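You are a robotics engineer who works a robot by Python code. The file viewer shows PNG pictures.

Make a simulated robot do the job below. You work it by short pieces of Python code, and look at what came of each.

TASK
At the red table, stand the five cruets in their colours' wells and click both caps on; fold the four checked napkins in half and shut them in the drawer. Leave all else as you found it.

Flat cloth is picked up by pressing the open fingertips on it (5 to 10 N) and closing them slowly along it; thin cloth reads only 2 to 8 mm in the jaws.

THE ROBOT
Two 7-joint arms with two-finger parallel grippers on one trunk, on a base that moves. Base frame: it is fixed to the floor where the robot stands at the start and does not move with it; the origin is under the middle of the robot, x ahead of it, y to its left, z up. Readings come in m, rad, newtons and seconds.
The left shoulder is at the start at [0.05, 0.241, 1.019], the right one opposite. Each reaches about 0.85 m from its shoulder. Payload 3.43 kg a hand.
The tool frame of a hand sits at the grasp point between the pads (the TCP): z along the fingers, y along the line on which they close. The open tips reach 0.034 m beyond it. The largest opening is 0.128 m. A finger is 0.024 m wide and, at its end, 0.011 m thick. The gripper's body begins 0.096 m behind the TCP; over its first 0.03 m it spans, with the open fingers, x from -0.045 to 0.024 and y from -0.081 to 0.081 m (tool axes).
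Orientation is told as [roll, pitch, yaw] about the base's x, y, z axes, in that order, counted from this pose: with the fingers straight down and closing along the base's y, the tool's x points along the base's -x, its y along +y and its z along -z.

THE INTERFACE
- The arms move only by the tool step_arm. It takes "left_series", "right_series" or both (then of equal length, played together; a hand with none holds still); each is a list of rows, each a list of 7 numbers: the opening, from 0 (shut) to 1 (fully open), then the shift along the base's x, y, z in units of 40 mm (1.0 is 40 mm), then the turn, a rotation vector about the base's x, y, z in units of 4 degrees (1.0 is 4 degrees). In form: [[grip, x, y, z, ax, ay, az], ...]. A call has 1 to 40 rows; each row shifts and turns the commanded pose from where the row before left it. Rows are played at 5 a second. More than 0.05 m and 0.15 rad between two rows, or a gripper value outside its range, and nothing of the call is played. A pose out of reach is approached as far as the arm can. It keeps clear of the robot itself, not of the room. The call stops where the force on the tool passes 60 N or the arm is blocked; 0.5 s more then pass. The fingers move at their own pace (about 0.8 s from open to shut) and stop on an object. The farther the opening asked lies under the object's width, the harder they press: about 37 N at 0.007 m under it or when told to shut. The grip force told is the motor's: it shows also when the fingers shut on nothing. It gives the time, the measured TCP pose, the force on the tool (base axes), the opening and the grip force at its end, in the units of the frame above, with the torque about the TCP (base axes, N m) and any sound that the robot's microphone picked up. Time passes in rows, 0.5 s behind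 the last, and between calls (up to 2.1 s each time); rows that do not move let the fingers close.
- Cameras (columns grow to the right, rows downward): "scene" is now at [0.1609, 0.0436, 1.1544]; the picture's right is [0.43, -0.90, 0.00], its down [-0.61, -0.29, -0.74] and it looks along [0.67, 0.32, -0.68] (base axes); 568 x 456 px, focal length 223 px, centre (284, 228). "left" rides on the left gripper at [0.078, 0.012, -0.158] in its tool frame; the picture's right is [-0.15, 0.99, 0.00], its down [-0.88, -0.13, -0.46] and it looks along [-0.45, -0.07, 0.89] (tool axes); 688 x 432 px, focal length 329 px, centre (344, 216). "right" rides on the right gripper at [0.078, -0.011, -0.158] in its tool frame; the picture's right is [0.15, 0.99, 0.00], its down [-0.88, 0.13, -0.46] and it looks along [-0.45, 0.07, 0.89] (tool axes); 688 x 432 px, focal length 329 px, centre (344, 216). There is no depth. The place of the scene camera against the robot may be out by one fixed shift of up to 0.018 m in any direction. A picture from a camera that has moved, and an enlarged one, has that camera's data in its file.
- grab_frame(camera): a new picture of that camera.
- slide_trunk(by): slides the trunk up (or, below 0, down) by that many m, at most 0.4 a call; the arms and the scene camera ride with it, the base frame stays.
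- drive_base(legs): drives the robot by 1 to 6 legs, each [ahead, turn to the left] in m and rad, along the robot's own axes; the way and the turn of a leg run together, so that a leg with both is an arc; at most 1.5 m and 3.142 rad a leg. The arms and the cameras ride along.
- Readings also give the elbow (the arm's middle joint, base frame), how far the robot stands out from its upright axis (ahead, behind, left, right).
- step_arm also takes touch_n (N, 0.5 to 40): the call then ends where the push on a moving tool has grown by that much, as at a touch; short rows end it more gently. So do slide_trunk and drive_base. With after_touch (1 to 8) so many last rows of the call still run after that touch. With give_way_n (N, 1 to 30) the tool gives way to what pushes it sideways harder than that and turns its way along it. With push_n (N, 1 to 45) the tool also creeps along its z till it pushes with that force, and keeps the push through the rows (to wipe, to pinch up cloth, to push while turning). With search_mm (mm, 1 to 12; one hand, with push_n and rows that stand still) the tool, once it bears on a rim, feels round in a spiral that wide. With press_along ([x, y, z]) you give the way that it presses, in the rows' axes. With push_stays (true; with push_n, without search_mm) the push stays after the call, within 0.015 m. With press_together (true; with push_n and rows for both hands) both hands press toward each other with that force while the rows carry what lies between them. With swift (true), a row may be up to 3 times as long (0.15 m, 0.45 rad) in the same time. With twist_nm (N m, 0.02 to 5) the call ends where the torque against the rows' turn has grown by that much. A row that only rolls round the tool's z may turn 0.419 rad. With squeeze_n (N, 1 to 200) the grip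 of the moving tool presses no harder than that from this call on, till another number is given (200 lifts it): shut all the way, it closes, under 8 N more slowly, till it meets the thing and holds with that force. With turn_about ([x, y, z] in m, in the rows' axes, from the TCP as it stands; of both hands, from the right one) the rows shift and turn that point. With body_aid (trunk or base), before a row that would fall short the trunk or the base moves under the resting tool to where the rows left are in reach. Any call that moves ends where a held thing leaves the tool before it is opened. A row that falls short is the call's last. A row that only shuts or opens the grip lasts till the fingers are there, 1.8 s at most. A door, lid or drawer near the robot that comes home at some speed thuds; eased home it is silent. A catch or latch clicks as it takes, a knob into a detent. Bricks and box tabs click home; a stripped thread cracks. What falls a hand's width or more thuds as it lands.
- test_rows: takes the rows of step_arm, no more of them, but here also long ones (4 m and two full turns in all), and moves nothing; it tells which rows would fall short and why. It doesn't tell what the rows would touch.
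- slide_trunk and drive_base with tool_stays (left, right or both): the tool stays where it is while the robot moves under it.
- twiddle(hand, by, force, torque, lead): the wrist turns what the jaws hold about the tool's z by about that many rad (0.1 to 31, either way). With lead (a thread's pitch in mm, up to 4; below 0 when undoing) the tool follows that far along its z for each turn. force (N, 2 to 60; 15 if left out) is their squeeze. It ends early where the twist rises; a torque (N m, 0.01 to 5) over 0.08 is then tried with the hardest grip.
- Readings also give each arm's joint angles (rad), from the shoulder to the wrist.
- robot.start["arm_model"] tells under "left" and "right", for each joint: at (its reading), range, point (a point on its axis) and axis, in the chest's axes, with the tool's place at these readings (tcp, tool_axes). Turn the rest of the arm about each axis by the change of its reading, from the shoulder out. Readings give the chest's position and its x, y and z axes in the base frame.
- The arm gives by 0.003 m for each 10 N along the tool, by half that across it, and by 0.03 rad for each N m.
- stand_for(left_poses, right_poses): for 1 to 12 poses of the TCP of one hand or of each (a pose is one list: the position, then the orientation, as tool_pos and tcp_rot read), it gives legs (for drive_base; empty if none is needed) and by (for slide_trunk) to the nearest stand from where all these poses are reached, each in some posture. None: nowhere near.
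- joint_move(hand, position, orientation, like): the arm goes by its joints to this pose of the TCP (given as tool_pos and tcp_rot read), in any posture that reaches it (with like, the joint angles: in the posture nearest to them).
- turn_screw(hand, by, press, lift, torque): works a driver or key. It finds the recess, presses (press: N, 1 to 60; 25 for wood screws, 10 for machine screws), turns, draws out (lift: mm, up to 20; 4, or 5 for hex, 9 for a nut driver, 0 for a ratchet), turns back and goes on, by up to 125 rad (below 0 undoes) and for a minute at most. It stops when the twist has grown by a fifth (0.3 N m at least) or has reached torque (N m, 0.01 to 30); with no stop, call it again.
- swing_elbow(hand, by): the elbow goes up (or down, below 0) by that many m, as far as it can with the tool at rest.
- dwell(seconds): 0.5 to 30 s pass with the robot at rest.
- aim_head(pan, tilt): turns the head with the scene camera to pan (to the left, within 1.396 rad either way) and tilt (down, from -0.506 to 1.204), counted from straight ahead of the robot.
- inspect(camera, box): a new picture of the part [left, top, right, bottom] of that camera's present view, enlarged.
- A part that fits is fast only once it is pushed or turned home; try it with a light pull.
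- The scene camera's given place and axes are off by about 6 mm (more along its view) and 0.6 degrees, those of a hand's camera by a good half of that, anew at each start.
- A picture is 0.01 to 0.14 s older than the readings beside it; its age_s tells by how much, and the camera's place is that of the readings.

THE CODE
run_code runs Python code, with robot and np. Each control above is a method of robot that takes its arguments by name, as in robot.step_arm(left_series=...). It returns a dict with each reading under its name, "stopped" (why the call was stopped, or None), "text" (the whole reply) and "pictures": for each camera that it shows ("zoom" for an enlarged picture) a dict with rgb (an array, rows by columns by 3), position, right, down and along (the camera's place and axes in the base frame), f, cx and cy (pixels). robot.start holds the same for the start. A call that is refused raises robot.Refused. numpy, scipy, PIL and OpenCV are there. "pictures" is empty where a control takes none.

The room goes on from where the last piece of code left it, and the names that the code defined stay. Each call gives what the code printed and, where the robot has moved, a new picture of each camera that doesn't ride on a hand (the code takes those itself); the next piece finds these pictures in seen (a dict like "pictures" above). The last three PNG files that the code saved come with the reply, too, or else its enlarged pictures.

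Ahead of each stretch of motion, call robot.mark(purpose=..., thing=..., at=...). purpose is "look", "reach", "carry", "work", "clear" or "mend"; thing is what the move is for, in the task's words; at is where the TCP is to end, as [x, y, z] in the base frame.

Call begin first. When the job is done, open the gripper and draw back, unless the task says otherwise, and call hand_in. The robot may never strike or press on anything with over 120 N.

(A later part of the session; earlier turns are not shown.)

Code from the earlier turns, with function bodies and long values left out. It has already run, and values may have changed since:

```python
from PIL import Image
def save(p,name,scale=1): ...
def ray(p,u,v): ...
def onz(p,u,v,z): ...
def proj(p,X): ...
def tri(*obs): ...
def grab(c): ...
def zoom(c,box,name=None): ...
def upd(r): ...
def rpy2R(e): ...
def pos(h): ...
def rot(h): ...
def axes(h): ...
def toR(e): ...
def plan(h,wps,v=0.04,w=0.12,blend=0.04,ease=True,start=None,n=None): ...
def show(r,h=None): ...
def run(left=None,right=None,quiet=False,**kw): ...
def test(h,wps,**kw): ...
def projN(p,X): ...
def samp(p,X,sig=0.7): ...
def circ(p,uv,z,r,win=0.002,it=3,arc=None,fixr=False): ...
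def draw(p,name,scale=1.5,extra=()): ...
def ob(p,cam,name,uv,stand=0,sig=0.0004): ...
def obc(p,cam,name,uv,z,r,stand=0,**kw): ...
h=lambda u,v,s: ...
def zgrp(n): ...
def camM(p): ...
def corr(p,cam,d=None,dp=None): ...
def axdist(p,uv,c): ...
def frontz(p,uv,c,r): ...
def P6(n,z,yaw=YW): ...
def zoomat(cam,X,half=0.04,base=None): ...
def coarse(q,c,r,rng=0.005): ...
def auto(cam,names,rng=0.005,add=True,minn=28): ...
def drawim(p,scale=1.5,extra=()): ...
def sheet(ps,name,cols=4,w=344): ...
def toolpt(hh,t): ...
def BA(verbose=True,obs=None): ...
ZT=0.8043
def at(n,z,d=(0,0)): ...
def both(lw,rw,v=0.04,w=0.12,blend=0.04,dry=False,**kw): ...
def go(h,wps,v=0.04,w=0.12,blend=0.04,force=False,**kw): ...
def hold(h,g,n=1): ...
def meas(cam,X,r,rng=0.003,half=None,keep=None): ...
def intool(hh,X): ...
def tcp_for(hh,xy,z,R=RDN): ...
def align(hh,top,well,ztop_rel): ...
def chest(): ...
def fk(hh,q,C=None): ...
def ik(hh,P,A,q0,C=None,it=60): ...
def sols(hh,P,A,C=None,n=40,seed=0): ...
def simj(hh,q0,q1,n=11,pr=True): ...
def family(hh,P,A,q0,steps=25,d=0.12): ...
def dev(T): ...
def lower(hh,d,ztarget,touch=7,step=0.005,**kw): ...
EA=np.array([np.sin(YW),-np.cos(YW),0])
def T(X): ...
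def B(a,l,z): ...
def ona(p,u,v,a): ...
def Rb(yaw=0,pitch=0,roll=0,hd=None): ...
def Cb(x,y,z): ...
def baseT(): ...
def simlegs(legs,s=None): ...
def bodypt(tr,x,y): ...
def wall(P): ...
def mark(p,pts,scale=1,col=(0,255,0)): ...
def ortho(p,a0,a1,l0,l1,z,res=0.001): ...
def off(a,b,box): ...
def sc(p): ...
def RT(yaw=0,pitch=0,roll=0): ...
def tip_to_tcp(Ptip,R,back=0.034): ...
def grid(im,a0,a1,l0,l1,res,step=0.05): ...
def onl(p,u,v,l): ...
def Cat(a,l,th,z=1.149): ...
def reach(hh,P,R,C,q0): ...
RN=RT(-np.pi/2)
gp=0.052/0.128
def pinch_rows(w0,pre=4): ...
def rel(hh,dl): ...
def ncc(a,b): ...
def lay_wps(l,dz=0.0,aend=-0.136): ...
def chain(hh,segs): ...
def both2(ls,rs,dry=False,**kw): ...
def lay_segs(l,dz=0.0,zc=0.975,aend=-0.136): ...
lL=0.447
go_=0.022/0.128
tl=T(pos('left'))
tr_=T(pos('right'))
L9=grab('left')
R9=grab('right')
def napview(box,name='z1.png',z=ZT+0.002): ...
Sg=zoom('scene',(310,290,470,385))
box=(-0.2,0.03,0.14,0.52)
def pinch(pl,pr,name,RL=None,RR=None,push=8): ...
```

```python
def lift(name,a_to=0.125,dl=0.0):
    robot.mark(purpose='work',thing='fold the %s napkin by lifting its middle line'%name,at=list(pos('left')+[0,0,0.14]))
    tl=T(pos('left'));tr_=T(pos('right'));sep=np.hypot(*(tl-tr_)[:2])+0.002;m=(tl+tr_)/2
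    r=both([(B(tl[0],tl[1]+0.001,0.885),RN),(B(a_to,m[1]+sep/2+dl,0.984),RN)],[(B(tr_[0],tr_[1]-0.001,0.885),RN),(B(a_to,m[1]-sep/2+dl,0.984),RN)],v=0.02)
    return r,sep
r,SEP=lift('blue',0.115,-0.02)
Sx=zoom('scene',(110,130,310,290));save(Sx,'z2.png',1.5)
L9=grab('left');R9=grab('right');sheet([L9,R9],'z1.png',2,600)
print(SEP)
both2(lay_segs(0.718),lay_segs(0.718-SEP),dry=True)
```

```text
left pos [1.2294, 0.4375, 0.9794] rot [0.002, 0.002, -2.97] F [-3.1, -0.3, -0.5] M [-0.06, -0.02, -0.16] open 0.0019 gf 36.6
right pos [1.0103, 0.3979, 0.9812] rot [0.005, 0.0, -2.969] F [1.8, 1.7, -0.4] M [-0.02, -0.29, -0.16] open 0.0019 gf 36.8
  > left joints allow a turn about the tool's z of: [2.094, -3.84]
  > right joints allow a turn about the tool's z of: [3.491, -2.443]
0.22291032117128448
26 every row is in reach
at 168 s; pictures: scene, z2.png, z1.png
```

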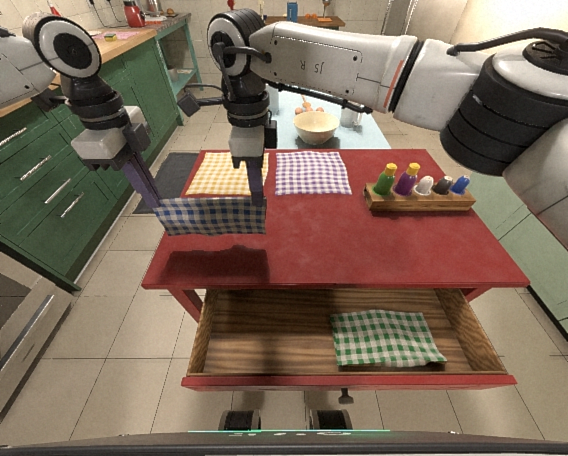

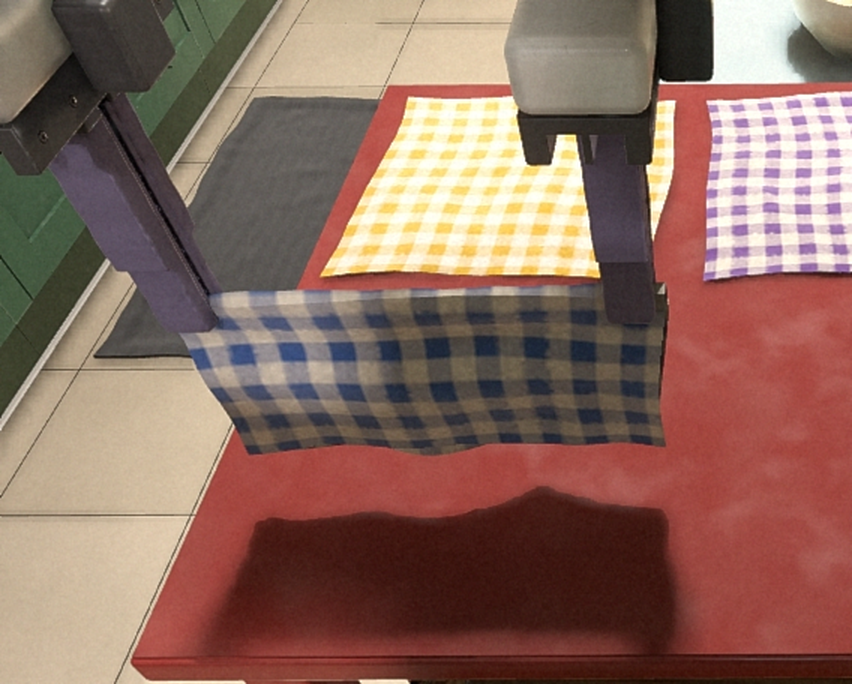

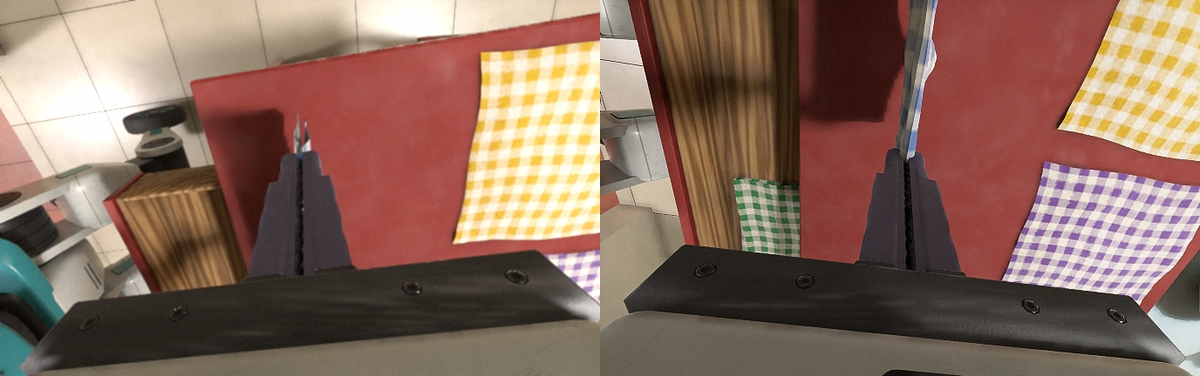

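```python
SEP=0.2205;lL=0.718
robot.mark(purpose='carry',thing='folded blue napkin into the drawer',at=list(B(-0.136,lL,0.722)))
r=both2(lay_segs(lL),lay_segs(lL-SEP))
L9=grab('left');R9=grab('right');sheet([L9,R9],'z1.png',2,688)
```

```text
left pos [1.0517, 0.66, 0.722] rot [0.002, 0.004, -2.969] F [-0.9, -0.1, 2.1] M [-0.07, -0.25, 0.05] open 0.0019 gf 37.2
right pos [0.8338, 0.6231, 0.7216] rot [-0.003, -0.004, -2.967] F [0.3, 0.1, 2.5] M [-0.03, -0.24, -0.17] open 0.0019 gf 36.9
  > left joints allow a turn about the tool's z of: [3.491, -3.84]
  > right joints allow a turn about the tool's z of: [3.491, -3.665]
at 174 s; pictures: scene, z1.png
```

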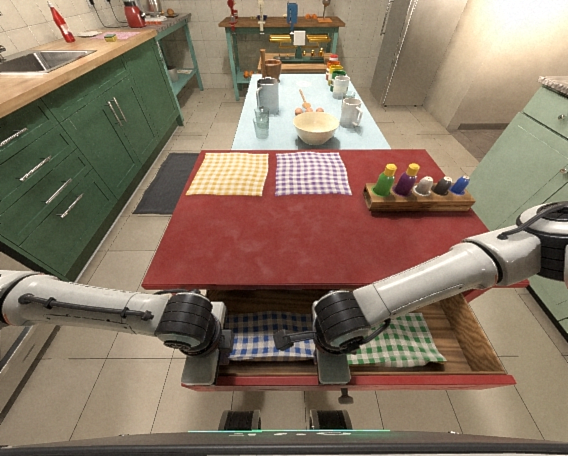

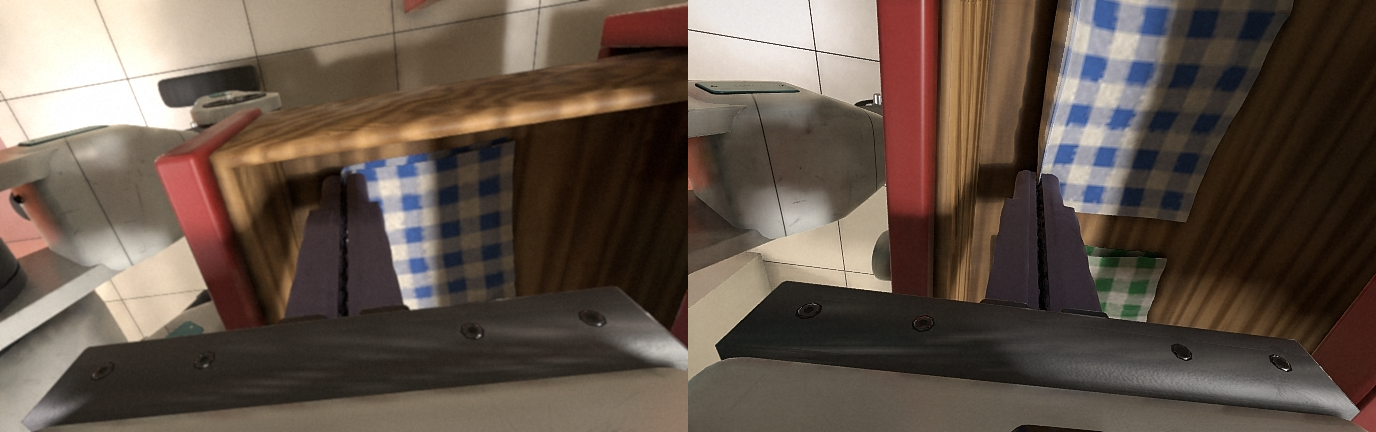

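```python
def release(name,dz=0.0):
    robot.mark(purpose='clear',thing='folded %s napkin in the drawer'%name,at=list(pos('left')+[0,0,0.08]))
    r=run(hold('left',go_),hold('right',go_),quiet=True)
    tl=T(pos('left'));tr_=T(pos('right'))
    return both([(B(tl[0],tl[1],0.75+dz),RN,go_),(B(-0.115,tl[1],0.80+dz),RN,go_)],[(B(tr_[0],tr_[1],0.75+dz),RN,go_),(B(-0.115,tr_[1],0.80+dz),RN,go_)],v=0.025,blend=0.02)
r=release('blue')
L9=grab('left');R9=grab('right');sheet([L9,R9],'z1.png',2,688)
RP=RT(0,0.52)
tl=T(pos('left'));tr_=T(pos('right'))
lw=[(B(-0.08,tl[1],0.90),RN,go_),(B(0.30,0.77,0.90),RP,1.0),(B(0.321,0.77,0.83),RP,1.0),(B(0.035,0.77,0.83),RP,1.0)]
rw=[(B(-0.08,tr_[1],0.90),RN,go_),(B(0.30,0.481,0.90),RP,1.0),(B(0.321,0.481,0.83),RP,1.0),(B(0.035,0.481,0.83),RP,1.0)]
both(lw,rw,w=0.14,dry=True)
```

```text
left pos [1.0556, 0.6398, 0.8002] rot [0.0, -0.005, -2.969] F [0.3, -0.1, -0.3] M [-0.04, 0.09, -0.18] open 0.0221 gf 0.1
right pos [0.8372, 0.6026, 0.7998] rot [0.005, 0.0, -2.967] F [0.1, 0.2, -0.9] M [-0.01, -0.03, -0.22] open 0.0221 gf 0.0
  > left joints allow a turn about the tool's z of: [3.142, -3.316]
  > right joints allow a turn about the tool's z of: [3.142, -3.316]
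every row is in reach
at 176 s; pictures: scene, z1.png
```

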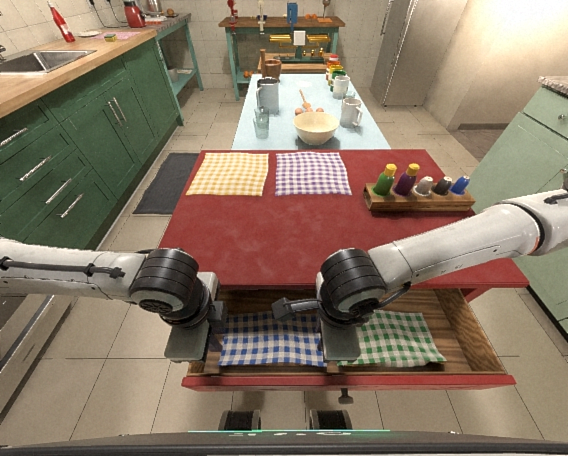

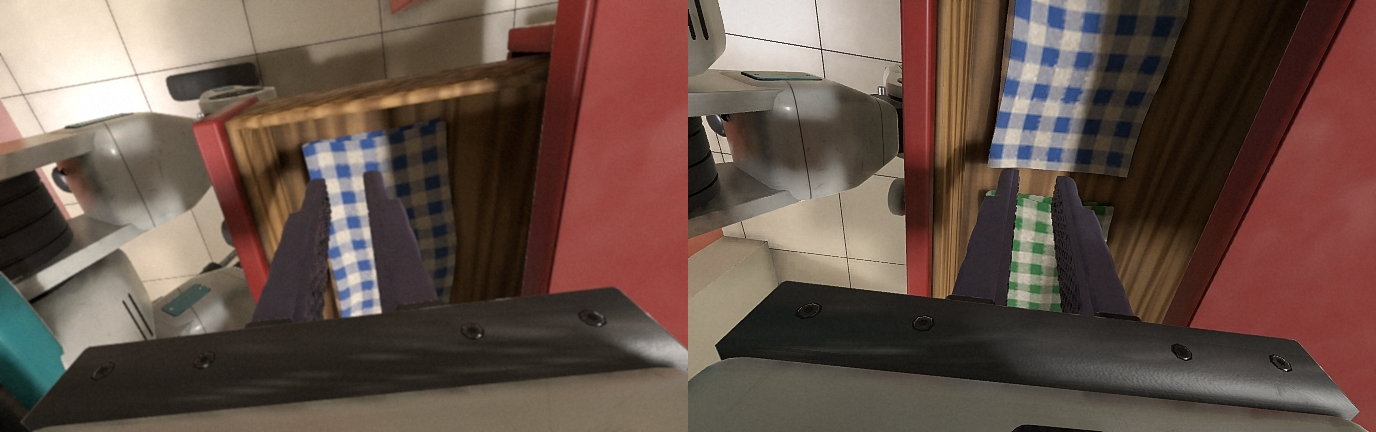

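```python
robot.mark(purpose='reach',thing='near edges of the yellow and purple napkins',at=list(B(0.319,0.77,0.838)))
lw=[(B(-0.08,tl[1],0.90),RN,go_),(B(0.30,0.77,0.89),RP,1.0),(B(0.319,0.77,0.848),RP,1.0)]
rw=[(B(-0.08,tr_[1],0.90),RN,go_),(B(0.30,0.481,0.89),RP,1.0),(B(0.317,0.481,0.848),RP,1.0)]
r=both(lw,rw,w=0.13,blend=0.04)
L9=grab('left');R9=grab('right')
ims=[]
for hh,p in(('left',L9),('right',R9)):
    pts=[toolpt(hh,(0.012,s*0.069,0.034)) for s in(-1,1)];print([T(x).round(3) for x in pts])
    ims.append(mark(corr(p,hh),[np.r_[x[:2],ZT] for x in pts],1,(255,0,0)))
sheet(ims,'z1.png',2,688)
Sg=zoom('scene',(190,280,470,385));box=(-0.2,0.03,0.14,0.78);Image.fromarray(grid(ortho(sc(Sg),*box,0.682,0.0005),*box,0.0005)).save('z2.png')
```

```text
left pos [1.1808, 0.2198, 0.847] rot [-0.005, -0.517, -1.401] F [-0.9, 0.3, 1.9] M [0.0, 0.03, 0.13] open 0.1279 gf 0.0
right pos [0.8949, 0.1736, 0.8476] rot [-0.002, -0.517, -1.398] F [-0.6, 0.0, 3.3] M [0.32, -0.03, 0.21] open 0.1279 gf 0.0
  > left joints allow a turn about the tool's z of: [3.665, -2.443]
  > right joints allow a turn about the tool's z of: [5.411, -0.698]
[array([0.326, 0.701, 0.812]), array([0.327, 0.839, 0.811])]
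[array([0.323, 0.411, 0.812]), array([0.323, 0.549, 0.812])]
at 180 s; pictures: scene, z1.png, z2.png
```

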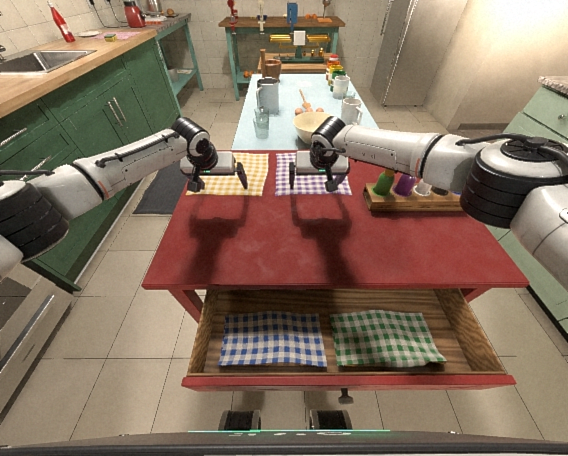

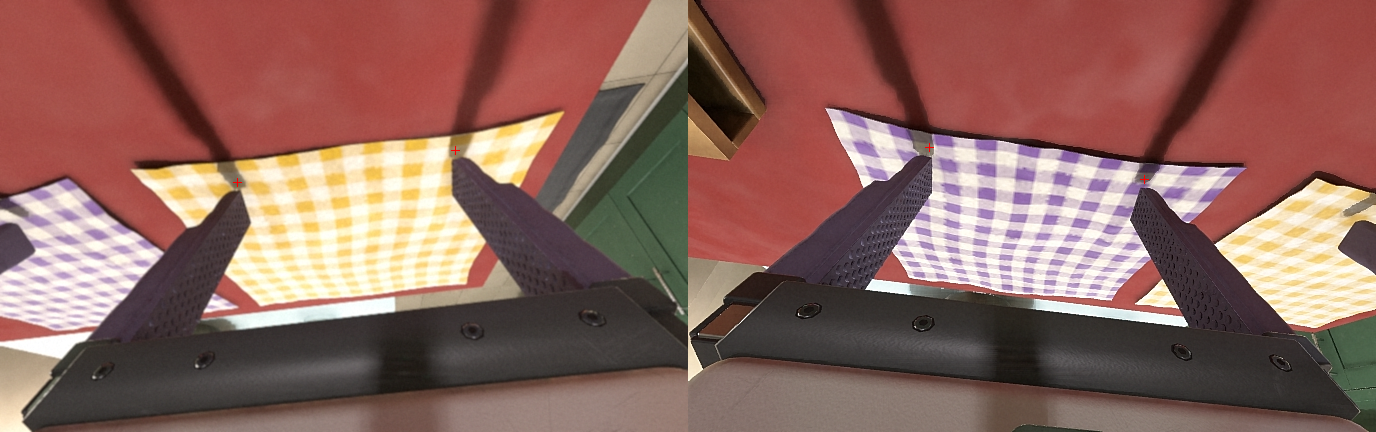

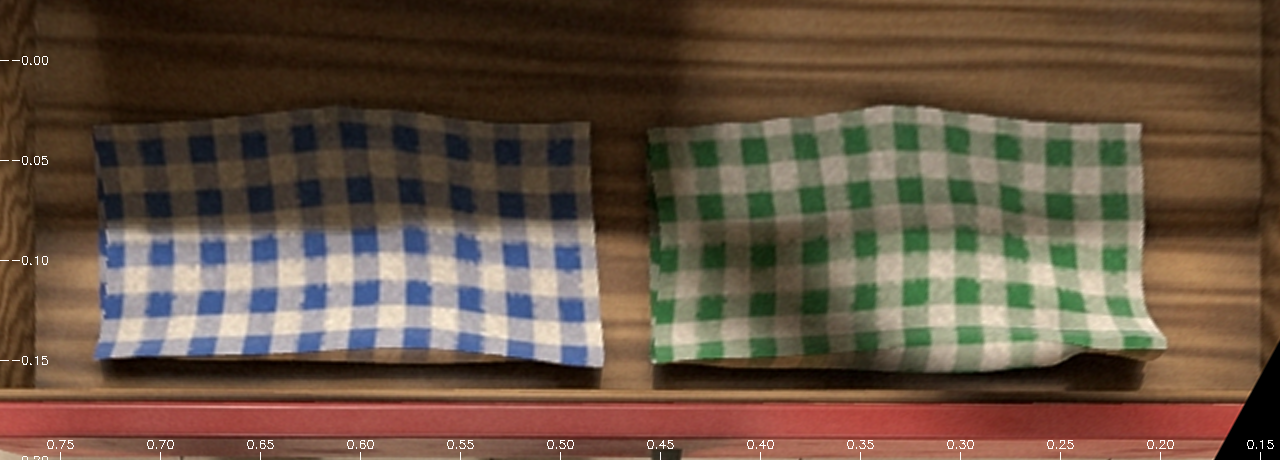

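```python
robot.mark(purpose='work',thing='slide the yellow and purple napkins to the front of the table',at=list(B(0.035,0.77,0.838)))
def sh(d,g): return [float(g)]+[float(x) for x in np.array(d)/0.04]+[0,0,0]
rows=[sh(EA*0.003+[0,0,-0.005],1.0)]+hold('left',1.0,6)
r=run(rows,rows,push_n=7,press_along=[0,0,-1])
rows=[sh(-EA*s,1.0) for s in(0.004,0.008,0.012,0.014,0.014,0.014)]
r=run(rows,rows,push_n=7,press_along=[0,0,-1])
print(T(pos('left')),T(pos('right')))
L9=grab('left');R9=grab('right');sheet([L9,R9],'z1.png',2,688)
```

```text
left pos [1.1815, 0.2176, 0.837] rot [-0.002, -0.518, -1.403] F [-0.1, 1.6, 5.4] M [-0.05, 0.04, 0.06] open 0.1279 gf 0.0
right pos [0.8952, 0.1709, 0.839] rot [-0.002, -0.517, -1.4] F [0.4, -0.5, 3.8] M [0.56, 0.08, 0.09] open 0.1279 gf 0.1
  > left joints allow a turn about the tool's z of: [3.665, -3.142]
  > right joints allow a turn about the tool's z of: [5.411, -0.698]
left pos [1.1699, 0.2803, 0.8369] rot [-0.002, -0.531, -1.407] F [1.2, -3.0, 7.0] M [0.01, -0.08, -0.2] open 0.1279 gf 0.1
right pos [0.8843, 0.2342, 0.8346] rot [-0.002, -0.527, -1.401] F [0.1, -2.7, 6.3] M [0.39, -0.25, 0.07] open 0.1279 gf 0.1
  > left joints allow a turn about the tool's z of: [4.014, -3.142]
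  > right joints allow a turn about the tool's z of: [5.411, -1.047]
[0.25887963 0.76969587 0.8369    ] [0.25541805 0.48041989 0.8346    ]
at 183 s; pictures: scene, z1.png
```

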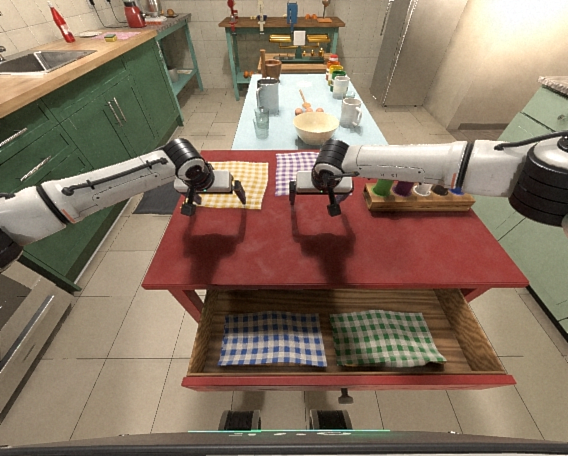

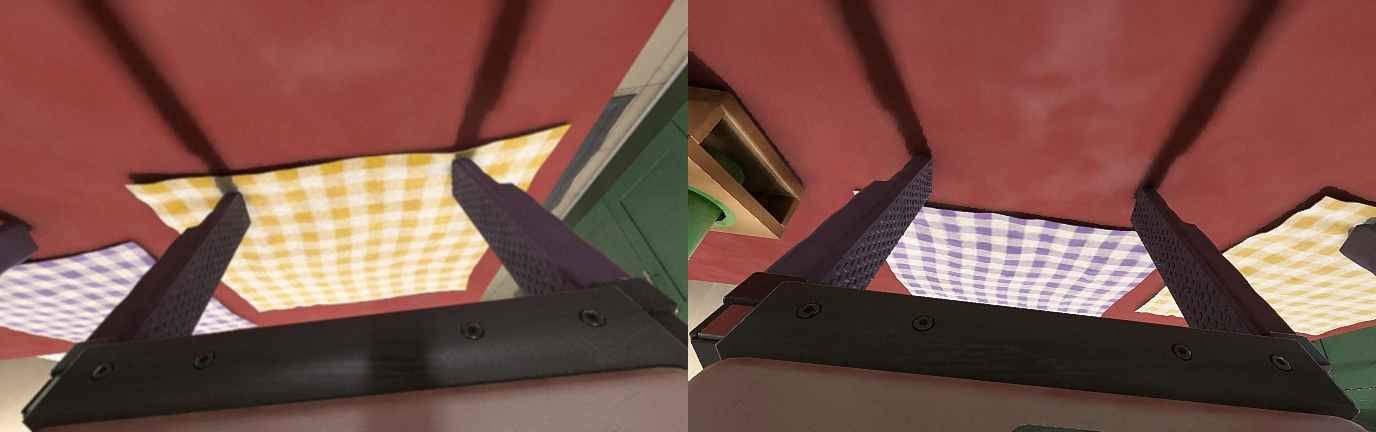

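```python
ims=[zoomat('left',toolpt('left',(0.012,s*0.069,0.034)),half=0.025) for s in(-1,1)]
sheet(ims,'z1.png',2,600)
box=(0.2,0.6,0.3,0.93);Sx=zoom('scene',(160,135,380,235))
Image.fromarray(grid(ortho(sc(Sx),*box,ZT+0.002,0.0007),*box,0.0007)).save('z2.png')
```

```text
at 183 s; pictures: z1.png, z2.png
```

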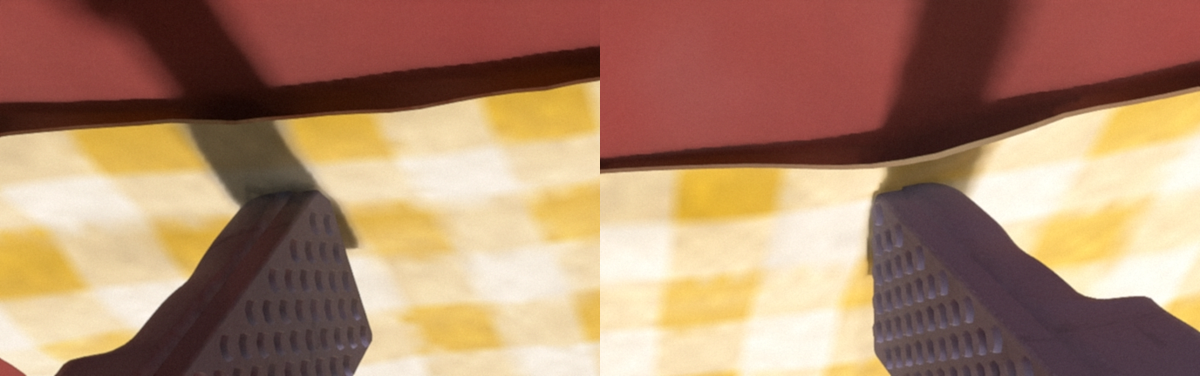

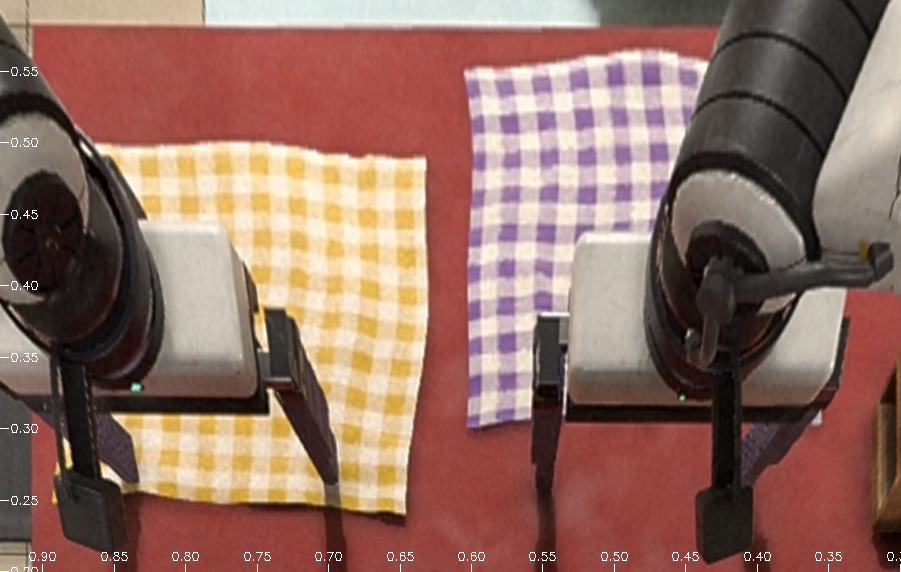

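```python
robot.mark(purpose='mend',thing='right fingertips back on the purple napkin',at=list(B(0.328,0.481,0.835)))
tr_=T(pos('right'))
r=go('right',[(B(tr_[0]+0.01,0.481,0.862),RP),(B(0.326,0.481,0.862),RP),(B(0.327,0.481,0.840),RP)],v=0.03,blend=0.012)
r=run(right=hold('right',1.0,7),push_n=8,press_along=[0,0,-1]);print(T(pos('right')))
ims=[zoomat('right',toolpt('right',(0.012,s*0.069,0.034)),half=0.025) for s in(-1,1)]
sheet(ims,'z1.png',2,600)
```

```text
right pos [0.8968, 0.1652, 0.8379] rot [0.0, -0.51, -1.394] F [0.4, 1.2, 3.2] M [0.17, 0.0, -0.05] open 0.1279 gf 0.0
  > right joints allow a turn about the tool's z of: [5.411, -0.524]
right pos [0.8966, 0.1652, 0.8359] rot [0.0, -0.513, -1.396] F [-0.8, 2.0, 7.9] M [0.14, 0.0, -0.14] open 0.1279 gf 0.0
  > right joints allow a turn about the tool's z of: [5.411, -0.524]
[0.3255051  0.48072883 0.8359    ]
at 187 s; pictures: scene, z1.png
```

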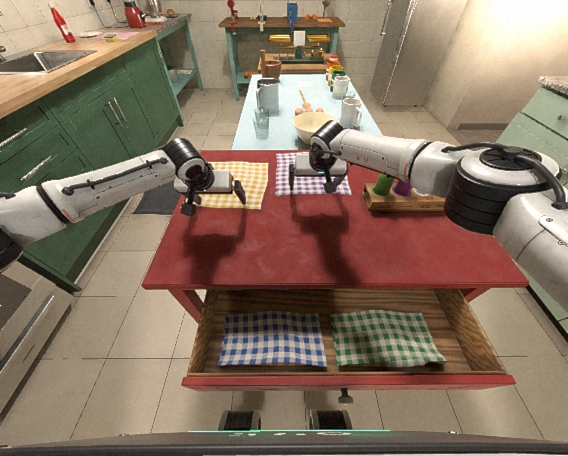

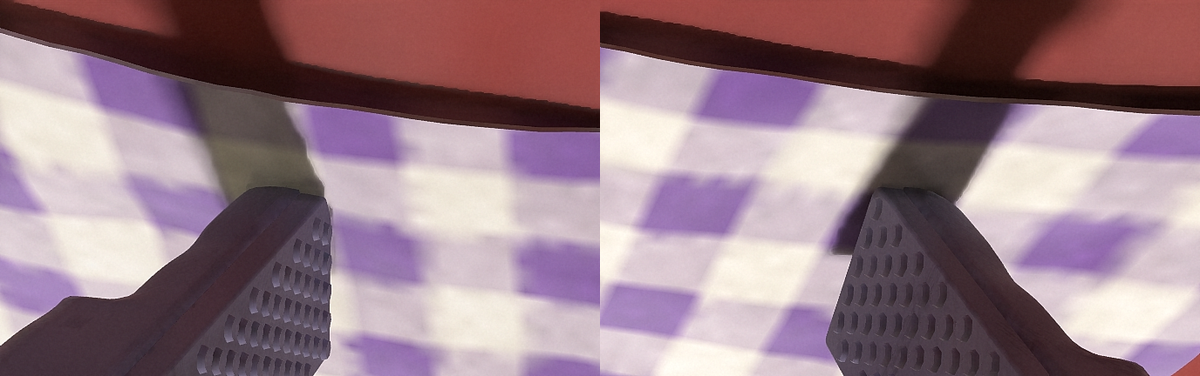

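```python
robot.mark(purpose='work',thing='slide the yellow and purple napkins to the front of the table',at=list(B(0.04,0.481,0.836)))
rows=[sh(-EA*s,1.0) for s in(0.003,0.007,0.011,0.013,0.013,0.013)]
r=run(right=rows,push_n=8,press_along=[0,0,-1])
print(T(pos('left')),T(pos('right')))
R9=grab('right');ims=[zoomat('right',toolpt('right',(0.012,s*0.069,0.034)),half=0.025) for s in(-1,1)]
sheet([R9]+ims,'z1.png',3,500)
```

```text
right pos [0.8874, 0.2219, 0.8358] rot [0.0, -0.524, -1.395] F [1.1, -3.8, 7.8] M [0.29, -0.11, 0.03] open 0.1279 gf 0.1
  > right joints allow a turn about the tool's z of: [5.585, -1.047]
[0.25858406 0.76974721 0.8369    ] [0.26806714 0.48136897 0.8358    ]
at 188 s; pictures: scene, z1.png
```

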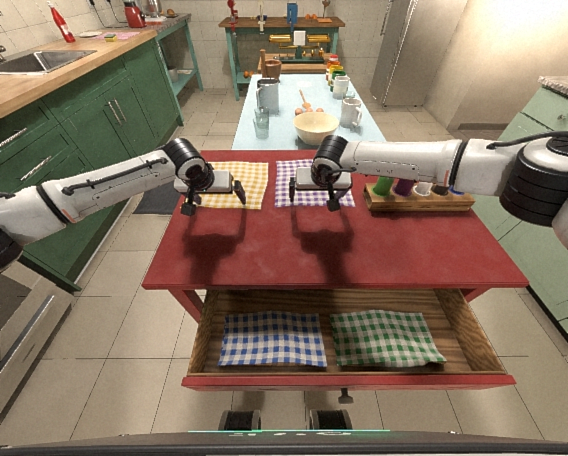

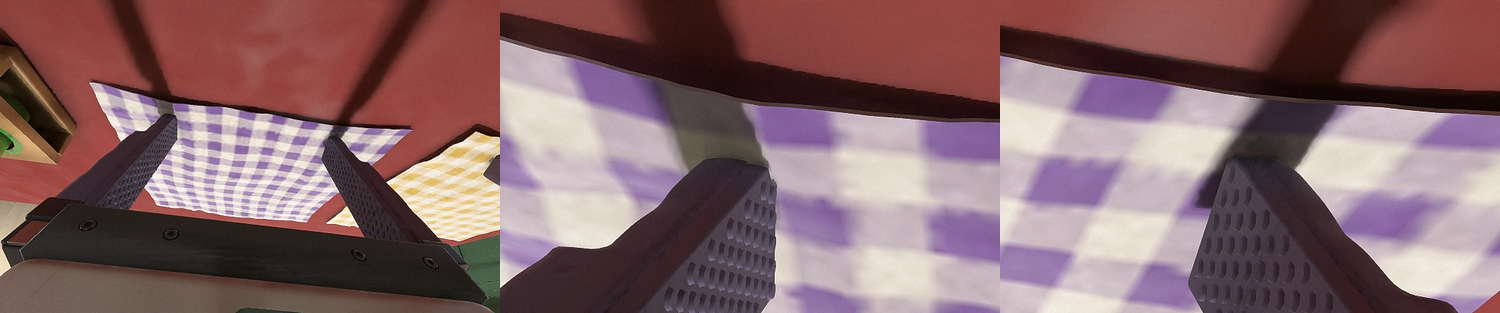

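```python
steps=[0.005,0.011]+[0.016]*12+[0.011,0.005];print(sum(steps))
rows=[sh(-EA*s,1.0) for s in steps]
r=run(rows,rows,push_n=8,press_along=[0,0,-1])
print(T(pos('left')),T(pos('right')))
L9=grab('left');R9=grab('right');sheet([L9,R9],'z1.png',2,688)
```

```text
0.224
left pos [1.1327, 0.5, 0.8367] rot [0.0, -0.536, -1.405] F [2.2, -4.9, 8.9] M [-0.18, -0.04, -0.06] open 0.1279 gf 0.1
right pos [0.8493, 0.443, 0.836] rot [-0.002, -0.524, -1.396] F [-0.6, -4.4, 9.5] M [0.47, -0.25, 0.21] open 0.1279 gf 0.0
  > left joints allow a turn about the tool's z of: [4.887, -2.793]
  > right joints allow a turn about the tool's z of: [5.061, -2.094]
[0.03605453 0.77064713 0.8367    ] [0.04370866 0.48167312 0.836     ]
at 192 s; pictures: scene, z1.png
```

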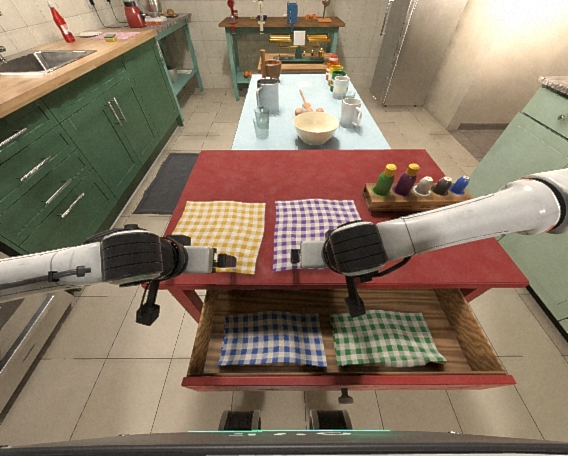

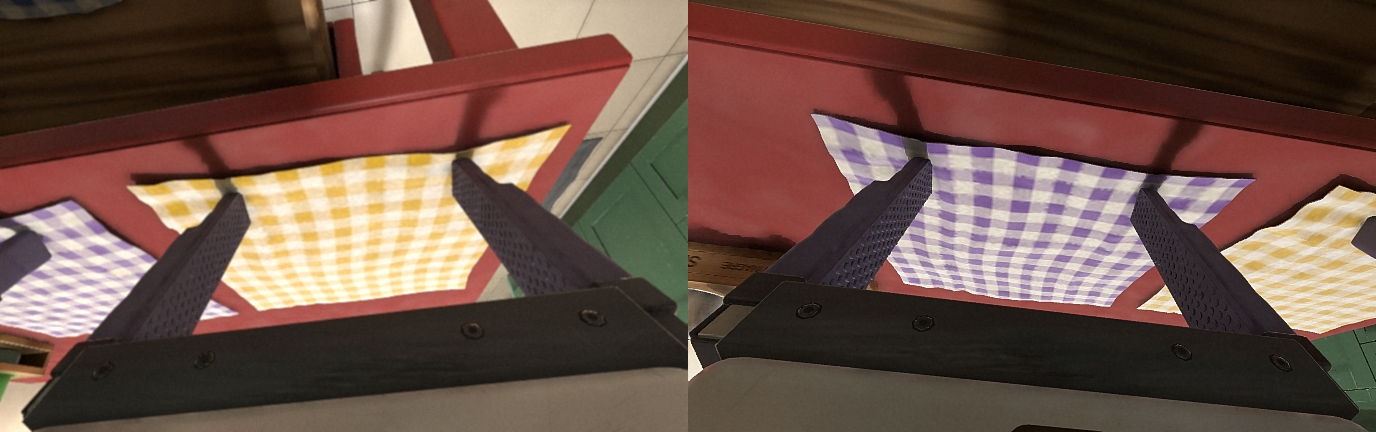

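```python
robot.mark(purpose='reach',thing='purple napkin, both ends of its middle line',at=list(B(0.15,0.59,0.836)))
pl=pos('left');pr=pos('right')
r=both([(pl+[0,0,0.035],RP,1.0),(B(0.15,0.59,0.92),RN,gp)],[(pr+[0,0,0.035],RP,1.0),(B(0.15,0.37,0.92),RN,gp)],v=0.035,w=0.13,blend=0.015)
L10,R10=napview((-0.03,0.32,0.31,0.66))
```

```text
left pos [0.9731, 0.3609, 0.9163] rot [-0.004, 0.019, -2.967] F [0.4, -1.0, 0.9] M [0.19, 0.06, -0.05] open 0.051 gf 0.1
right pos [0.7566, 0.3212, 0.9172] rot [-0.003, 0.016, -2.972] F [-0.1, 0.1, 0.9] M [0.05, -0.12, -0.08] open 0.051 gf 0.1
  > left joints allow a turn about the tool's z of: [2.269, -3.665]
  > right joints allow a turn about the tool's z of: [3.84, -2.094]
at 196 s; pictures: scene, z1.png
```

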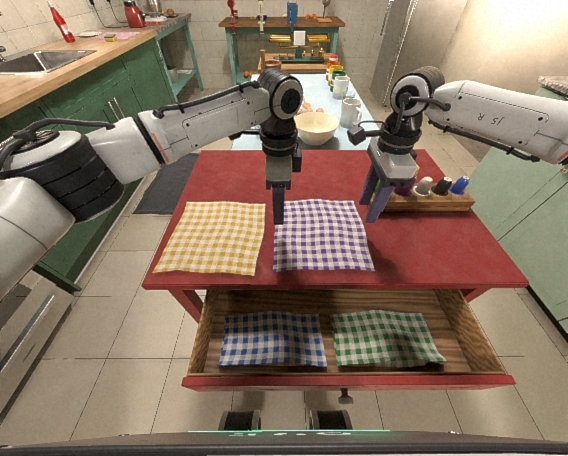

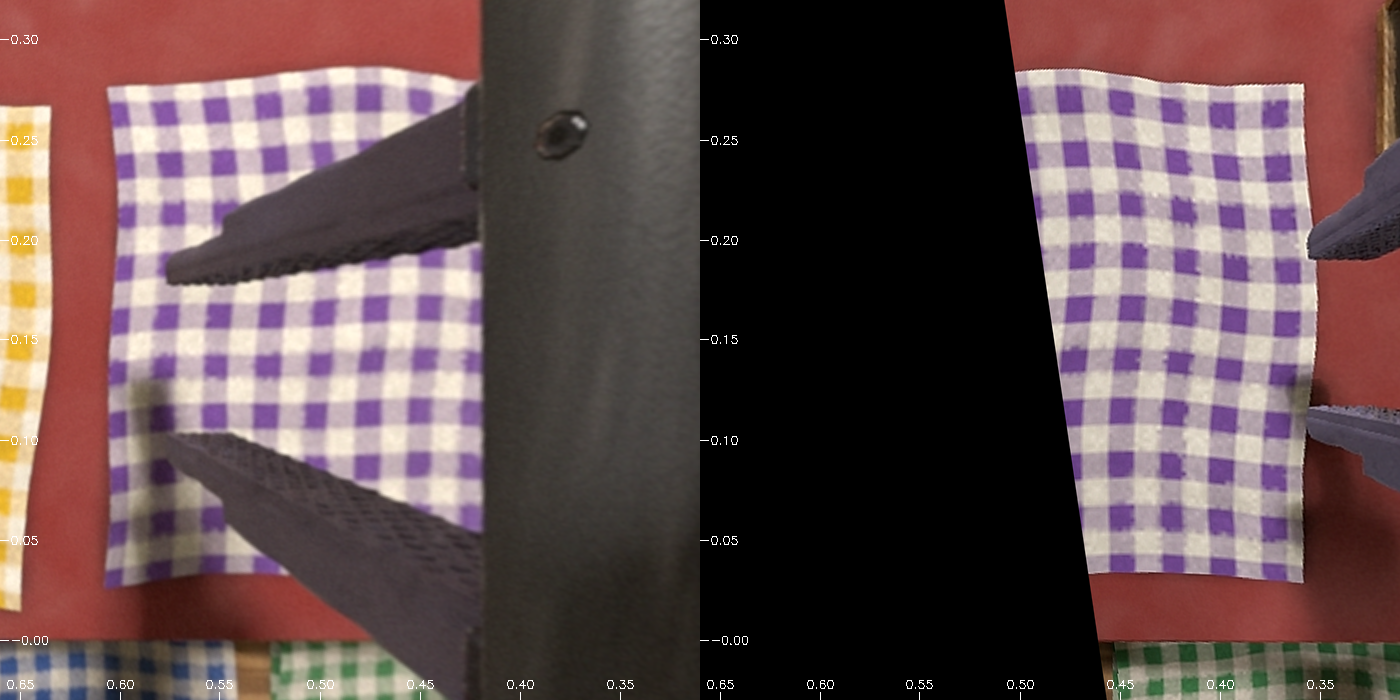

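```python
r=pinch((0.1515,0.590),(0.153,0.369),'purple')
save(zoom('scene',(240,170,420,300)),'z2.png',1.5)
```

```text
left pos [0.9748, 0.3556, 0.8355] rot [0.003, 0.002, -2.969] F [1.5, 0.0, 10.5] M [0.18, 0.01, 0.05] open 0.0508 gf 0.1
right pos [0.7567, 0.3163, 0.8348] rot [0.002, -0.002, -2.964] F [-0.9, -0.1, 6.5] M [0.19, 0.06, 0.1] open 0.0508 gf 0.1
  > left joints allow a turn about the tool's z of: [2.269, -3.665]
  > right joints allow a turn about the tool's z of: [3.84, -2.094]
left pos [0.9742, 0.3556, 0.8356] rot [0.0, 0.002, -2.972] F [1.2, 2.2, 2.7] M [-0.17, -0.01, 0.02] open 0.0316 gf 0.6
right pos [0.7572, 0.3168, 0.8349] rot [-0.002, -0.004, -2.969] F [0.3, 1.5, 1.5] M [-0.05, 0.07, 0.0] open 0.0316 gf 0.0
STOPPED: stopped in row 3 (left hand): the held thing left the tool; the commanded pose is now the measured one
  > left joints allow a turn about the tool's z of: [2.269, -3.665]
  > right joints allow a turn about the tool's z of: [3.84, -2.094]
  > stopped in row 3 (left hand): the held thing left the tool; the commanded pose is now the measured one
at 201 s; pictures: scene, z1.png, z2.png
```

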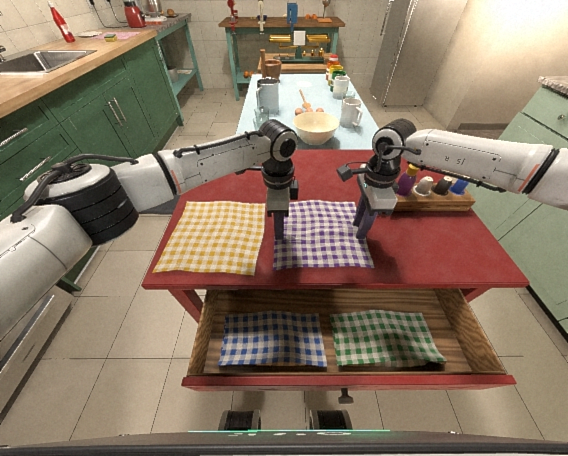

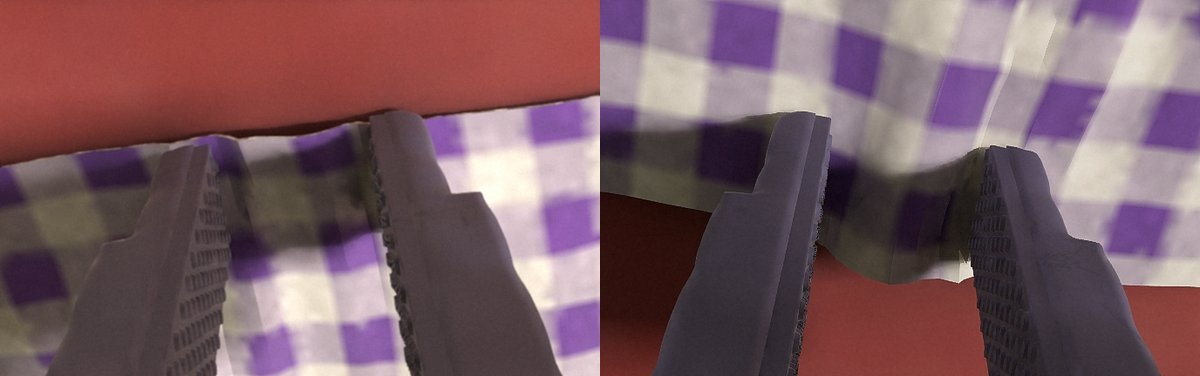

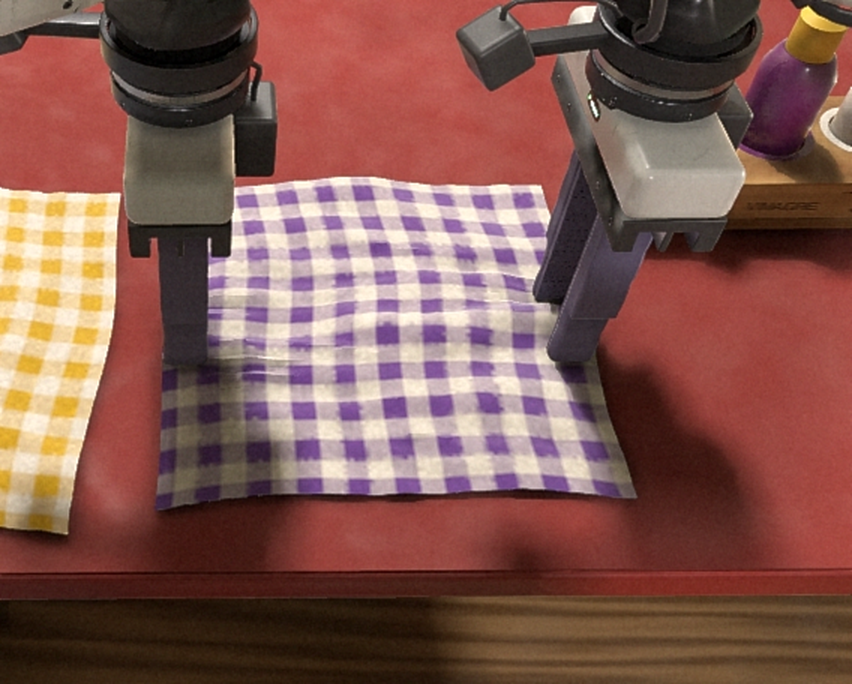

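```python
gq=0.0316/0.128
r=run(hold('left',gq,5),hold('right',gq,5),push_n=8)
rows=[[w/0.128,0,0,0,0,0,0] for w in(0.026,0.020,0.014,0,0)]
r=run(rows,rows,push_n=8)
a=zoomat('left',toolpt('left',(0,0,0.03)),half=0.04);b=zoomat('right',toolpt('right',(0,0,0.03)),half=0.04)
sheet([a,b],'z1.png',2,600)
save(zoom('scene',(240,170,420,300)),'z2.png',1.5)
```

```text
left pos [0.9742, 0.3557, 0.8355] rot [0.002, 0.0, -2.972] F [1.1, 2.5, 8.6] M [-0.04, -0.03, 0.01] open 0.0318 gf 0.4
right pos [0.7571, 0.3169, 0.8347] rot [0.0, -0.004, -2.969] F [-0.2, 1.1, 8.4] M [0.05, 0.12, 0.01] open 0.0316 gf 0.0
  > left joints allow a turn about the tool's z of: [2.269, -3.665]
  > right joints allow a turn about the tool's z of: [3.84, -2.094]
left pos [0.974, 0.3551, 0.8355] rot [0.004, -0.003, -2.967] F [1.4, 0.0, 9.2] M [-0.01, 0.09, 0.02] open 0.0019 gf 37.5
right pos [0.7574, 0.3169, 0.8347] rot [0.0, -0.002, -2.967] F [0.7, 2.8, 8.7] M [0.11, -0.05, -0.07] open 0.0019 gf 37.2
  > left joints allow a turn about the tool's z of: [2.269, -3.665]
  > right joints allow a turn about the tool's z of: [3.84, -2.094]
at 204 s; pictures: scene, z1.png, z2.png
```

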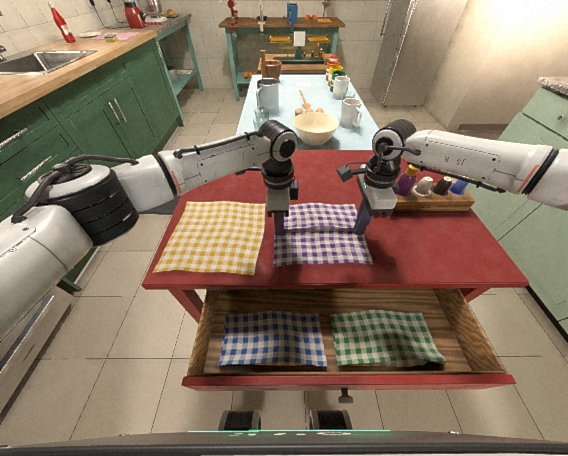

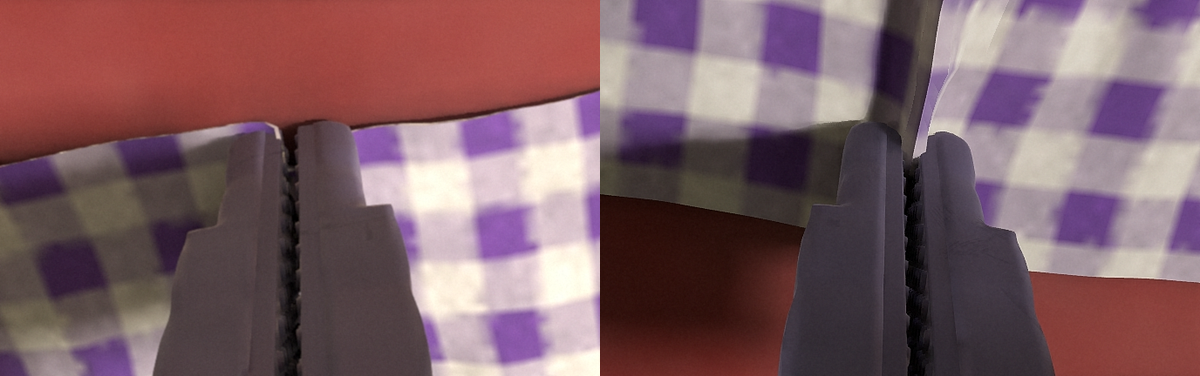

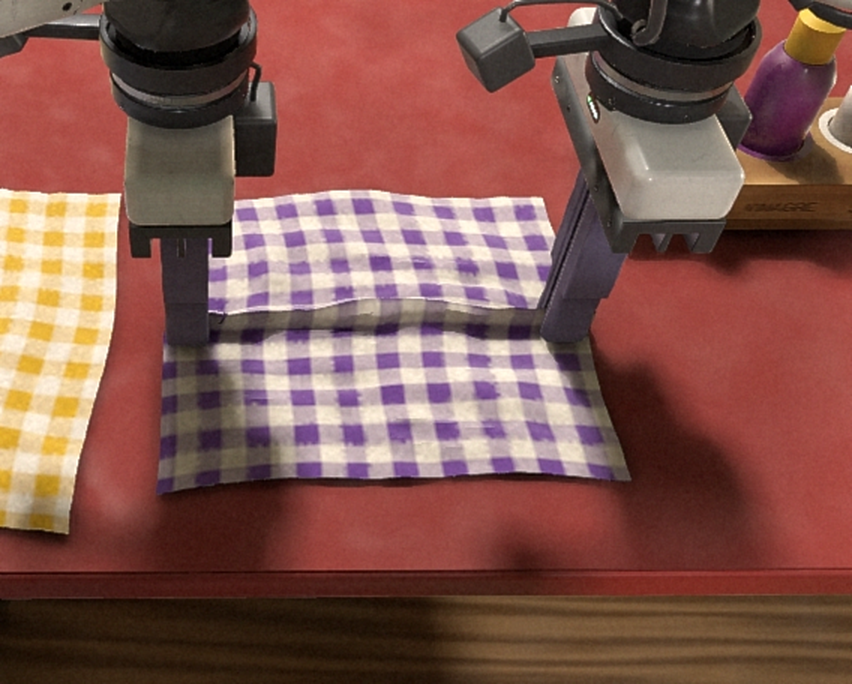

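```python
def lift(name,a_to=0.125,dl=0.0):
    robot.mark(purpose='work',thing='fold the %s napkin by lifting its middle line'%name,at=list(pos('left')+[0,0,0.14]))
    tl=T(pos('left'));tr_=T(pos('right'));sep=np.hypot(*(tl-tr_)[:2]);m=(tl+tr_)/2
    r=both([(B(tl[0],tl[1],0.885),RN),(B(a_to,m[1]+sep/2+dl,0.984),RN)],[(B(tr_[0],tr_[1],0.885),RN),(B(a_to,m[1]-sep/2+dl,0.984),RN)],v=0.02)
    return r,sep
r,SEP=lift('purple',0.12,-0.015)
Sx=zoom('scene',(240,130,420,280));save(Sx,'z2.png',1.5)
L9=grab('left');R9=grab('right');sheet([L9,R9],'z1.png',2,600)
def lay_segs2(l):
    w=[(B(-0.025,l,0.840),RN),(B(-0.036,l,0.820),RN),(B(-0.078,l,0.789),RN),(B(-0.125,l,0.746),RN),(B(-0.137,l,0.729),RN)]
    return [([(B(-0.023,l,0.975),RN),w[0]],0.027,0.02),(w[1:],0.016,0.02)]
print(SEP);both2(lay_segs2(0.444),lay_segs2(0.444-SEP),dry=True)
```

```text
left pos [0.9538, 0.3842, 0.9803] rot [-0.005, 0.005, -2.978] F [-0.8, 0.1, -0.4] M [-0.02, -0.16, -0.18] open 0.0019 gf 37.2
right pos [0.7367, 0.3456, 0.9799] rot [-0.005, -0.002, -2.967] F [0.1, 0.8, 0.0] M [-0.07, -0.2, -0.35] open 0.0019 gf 36.9
  > left joints allow a turn about the tool's z of: [2.443, -3.491]
  > right joints allow a turn about the tool's z of: [3.665, -2.094]
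0.21994271981586472
26 every row is in reach
at 207 s; pictures: scene, z2.png, z1.png
```

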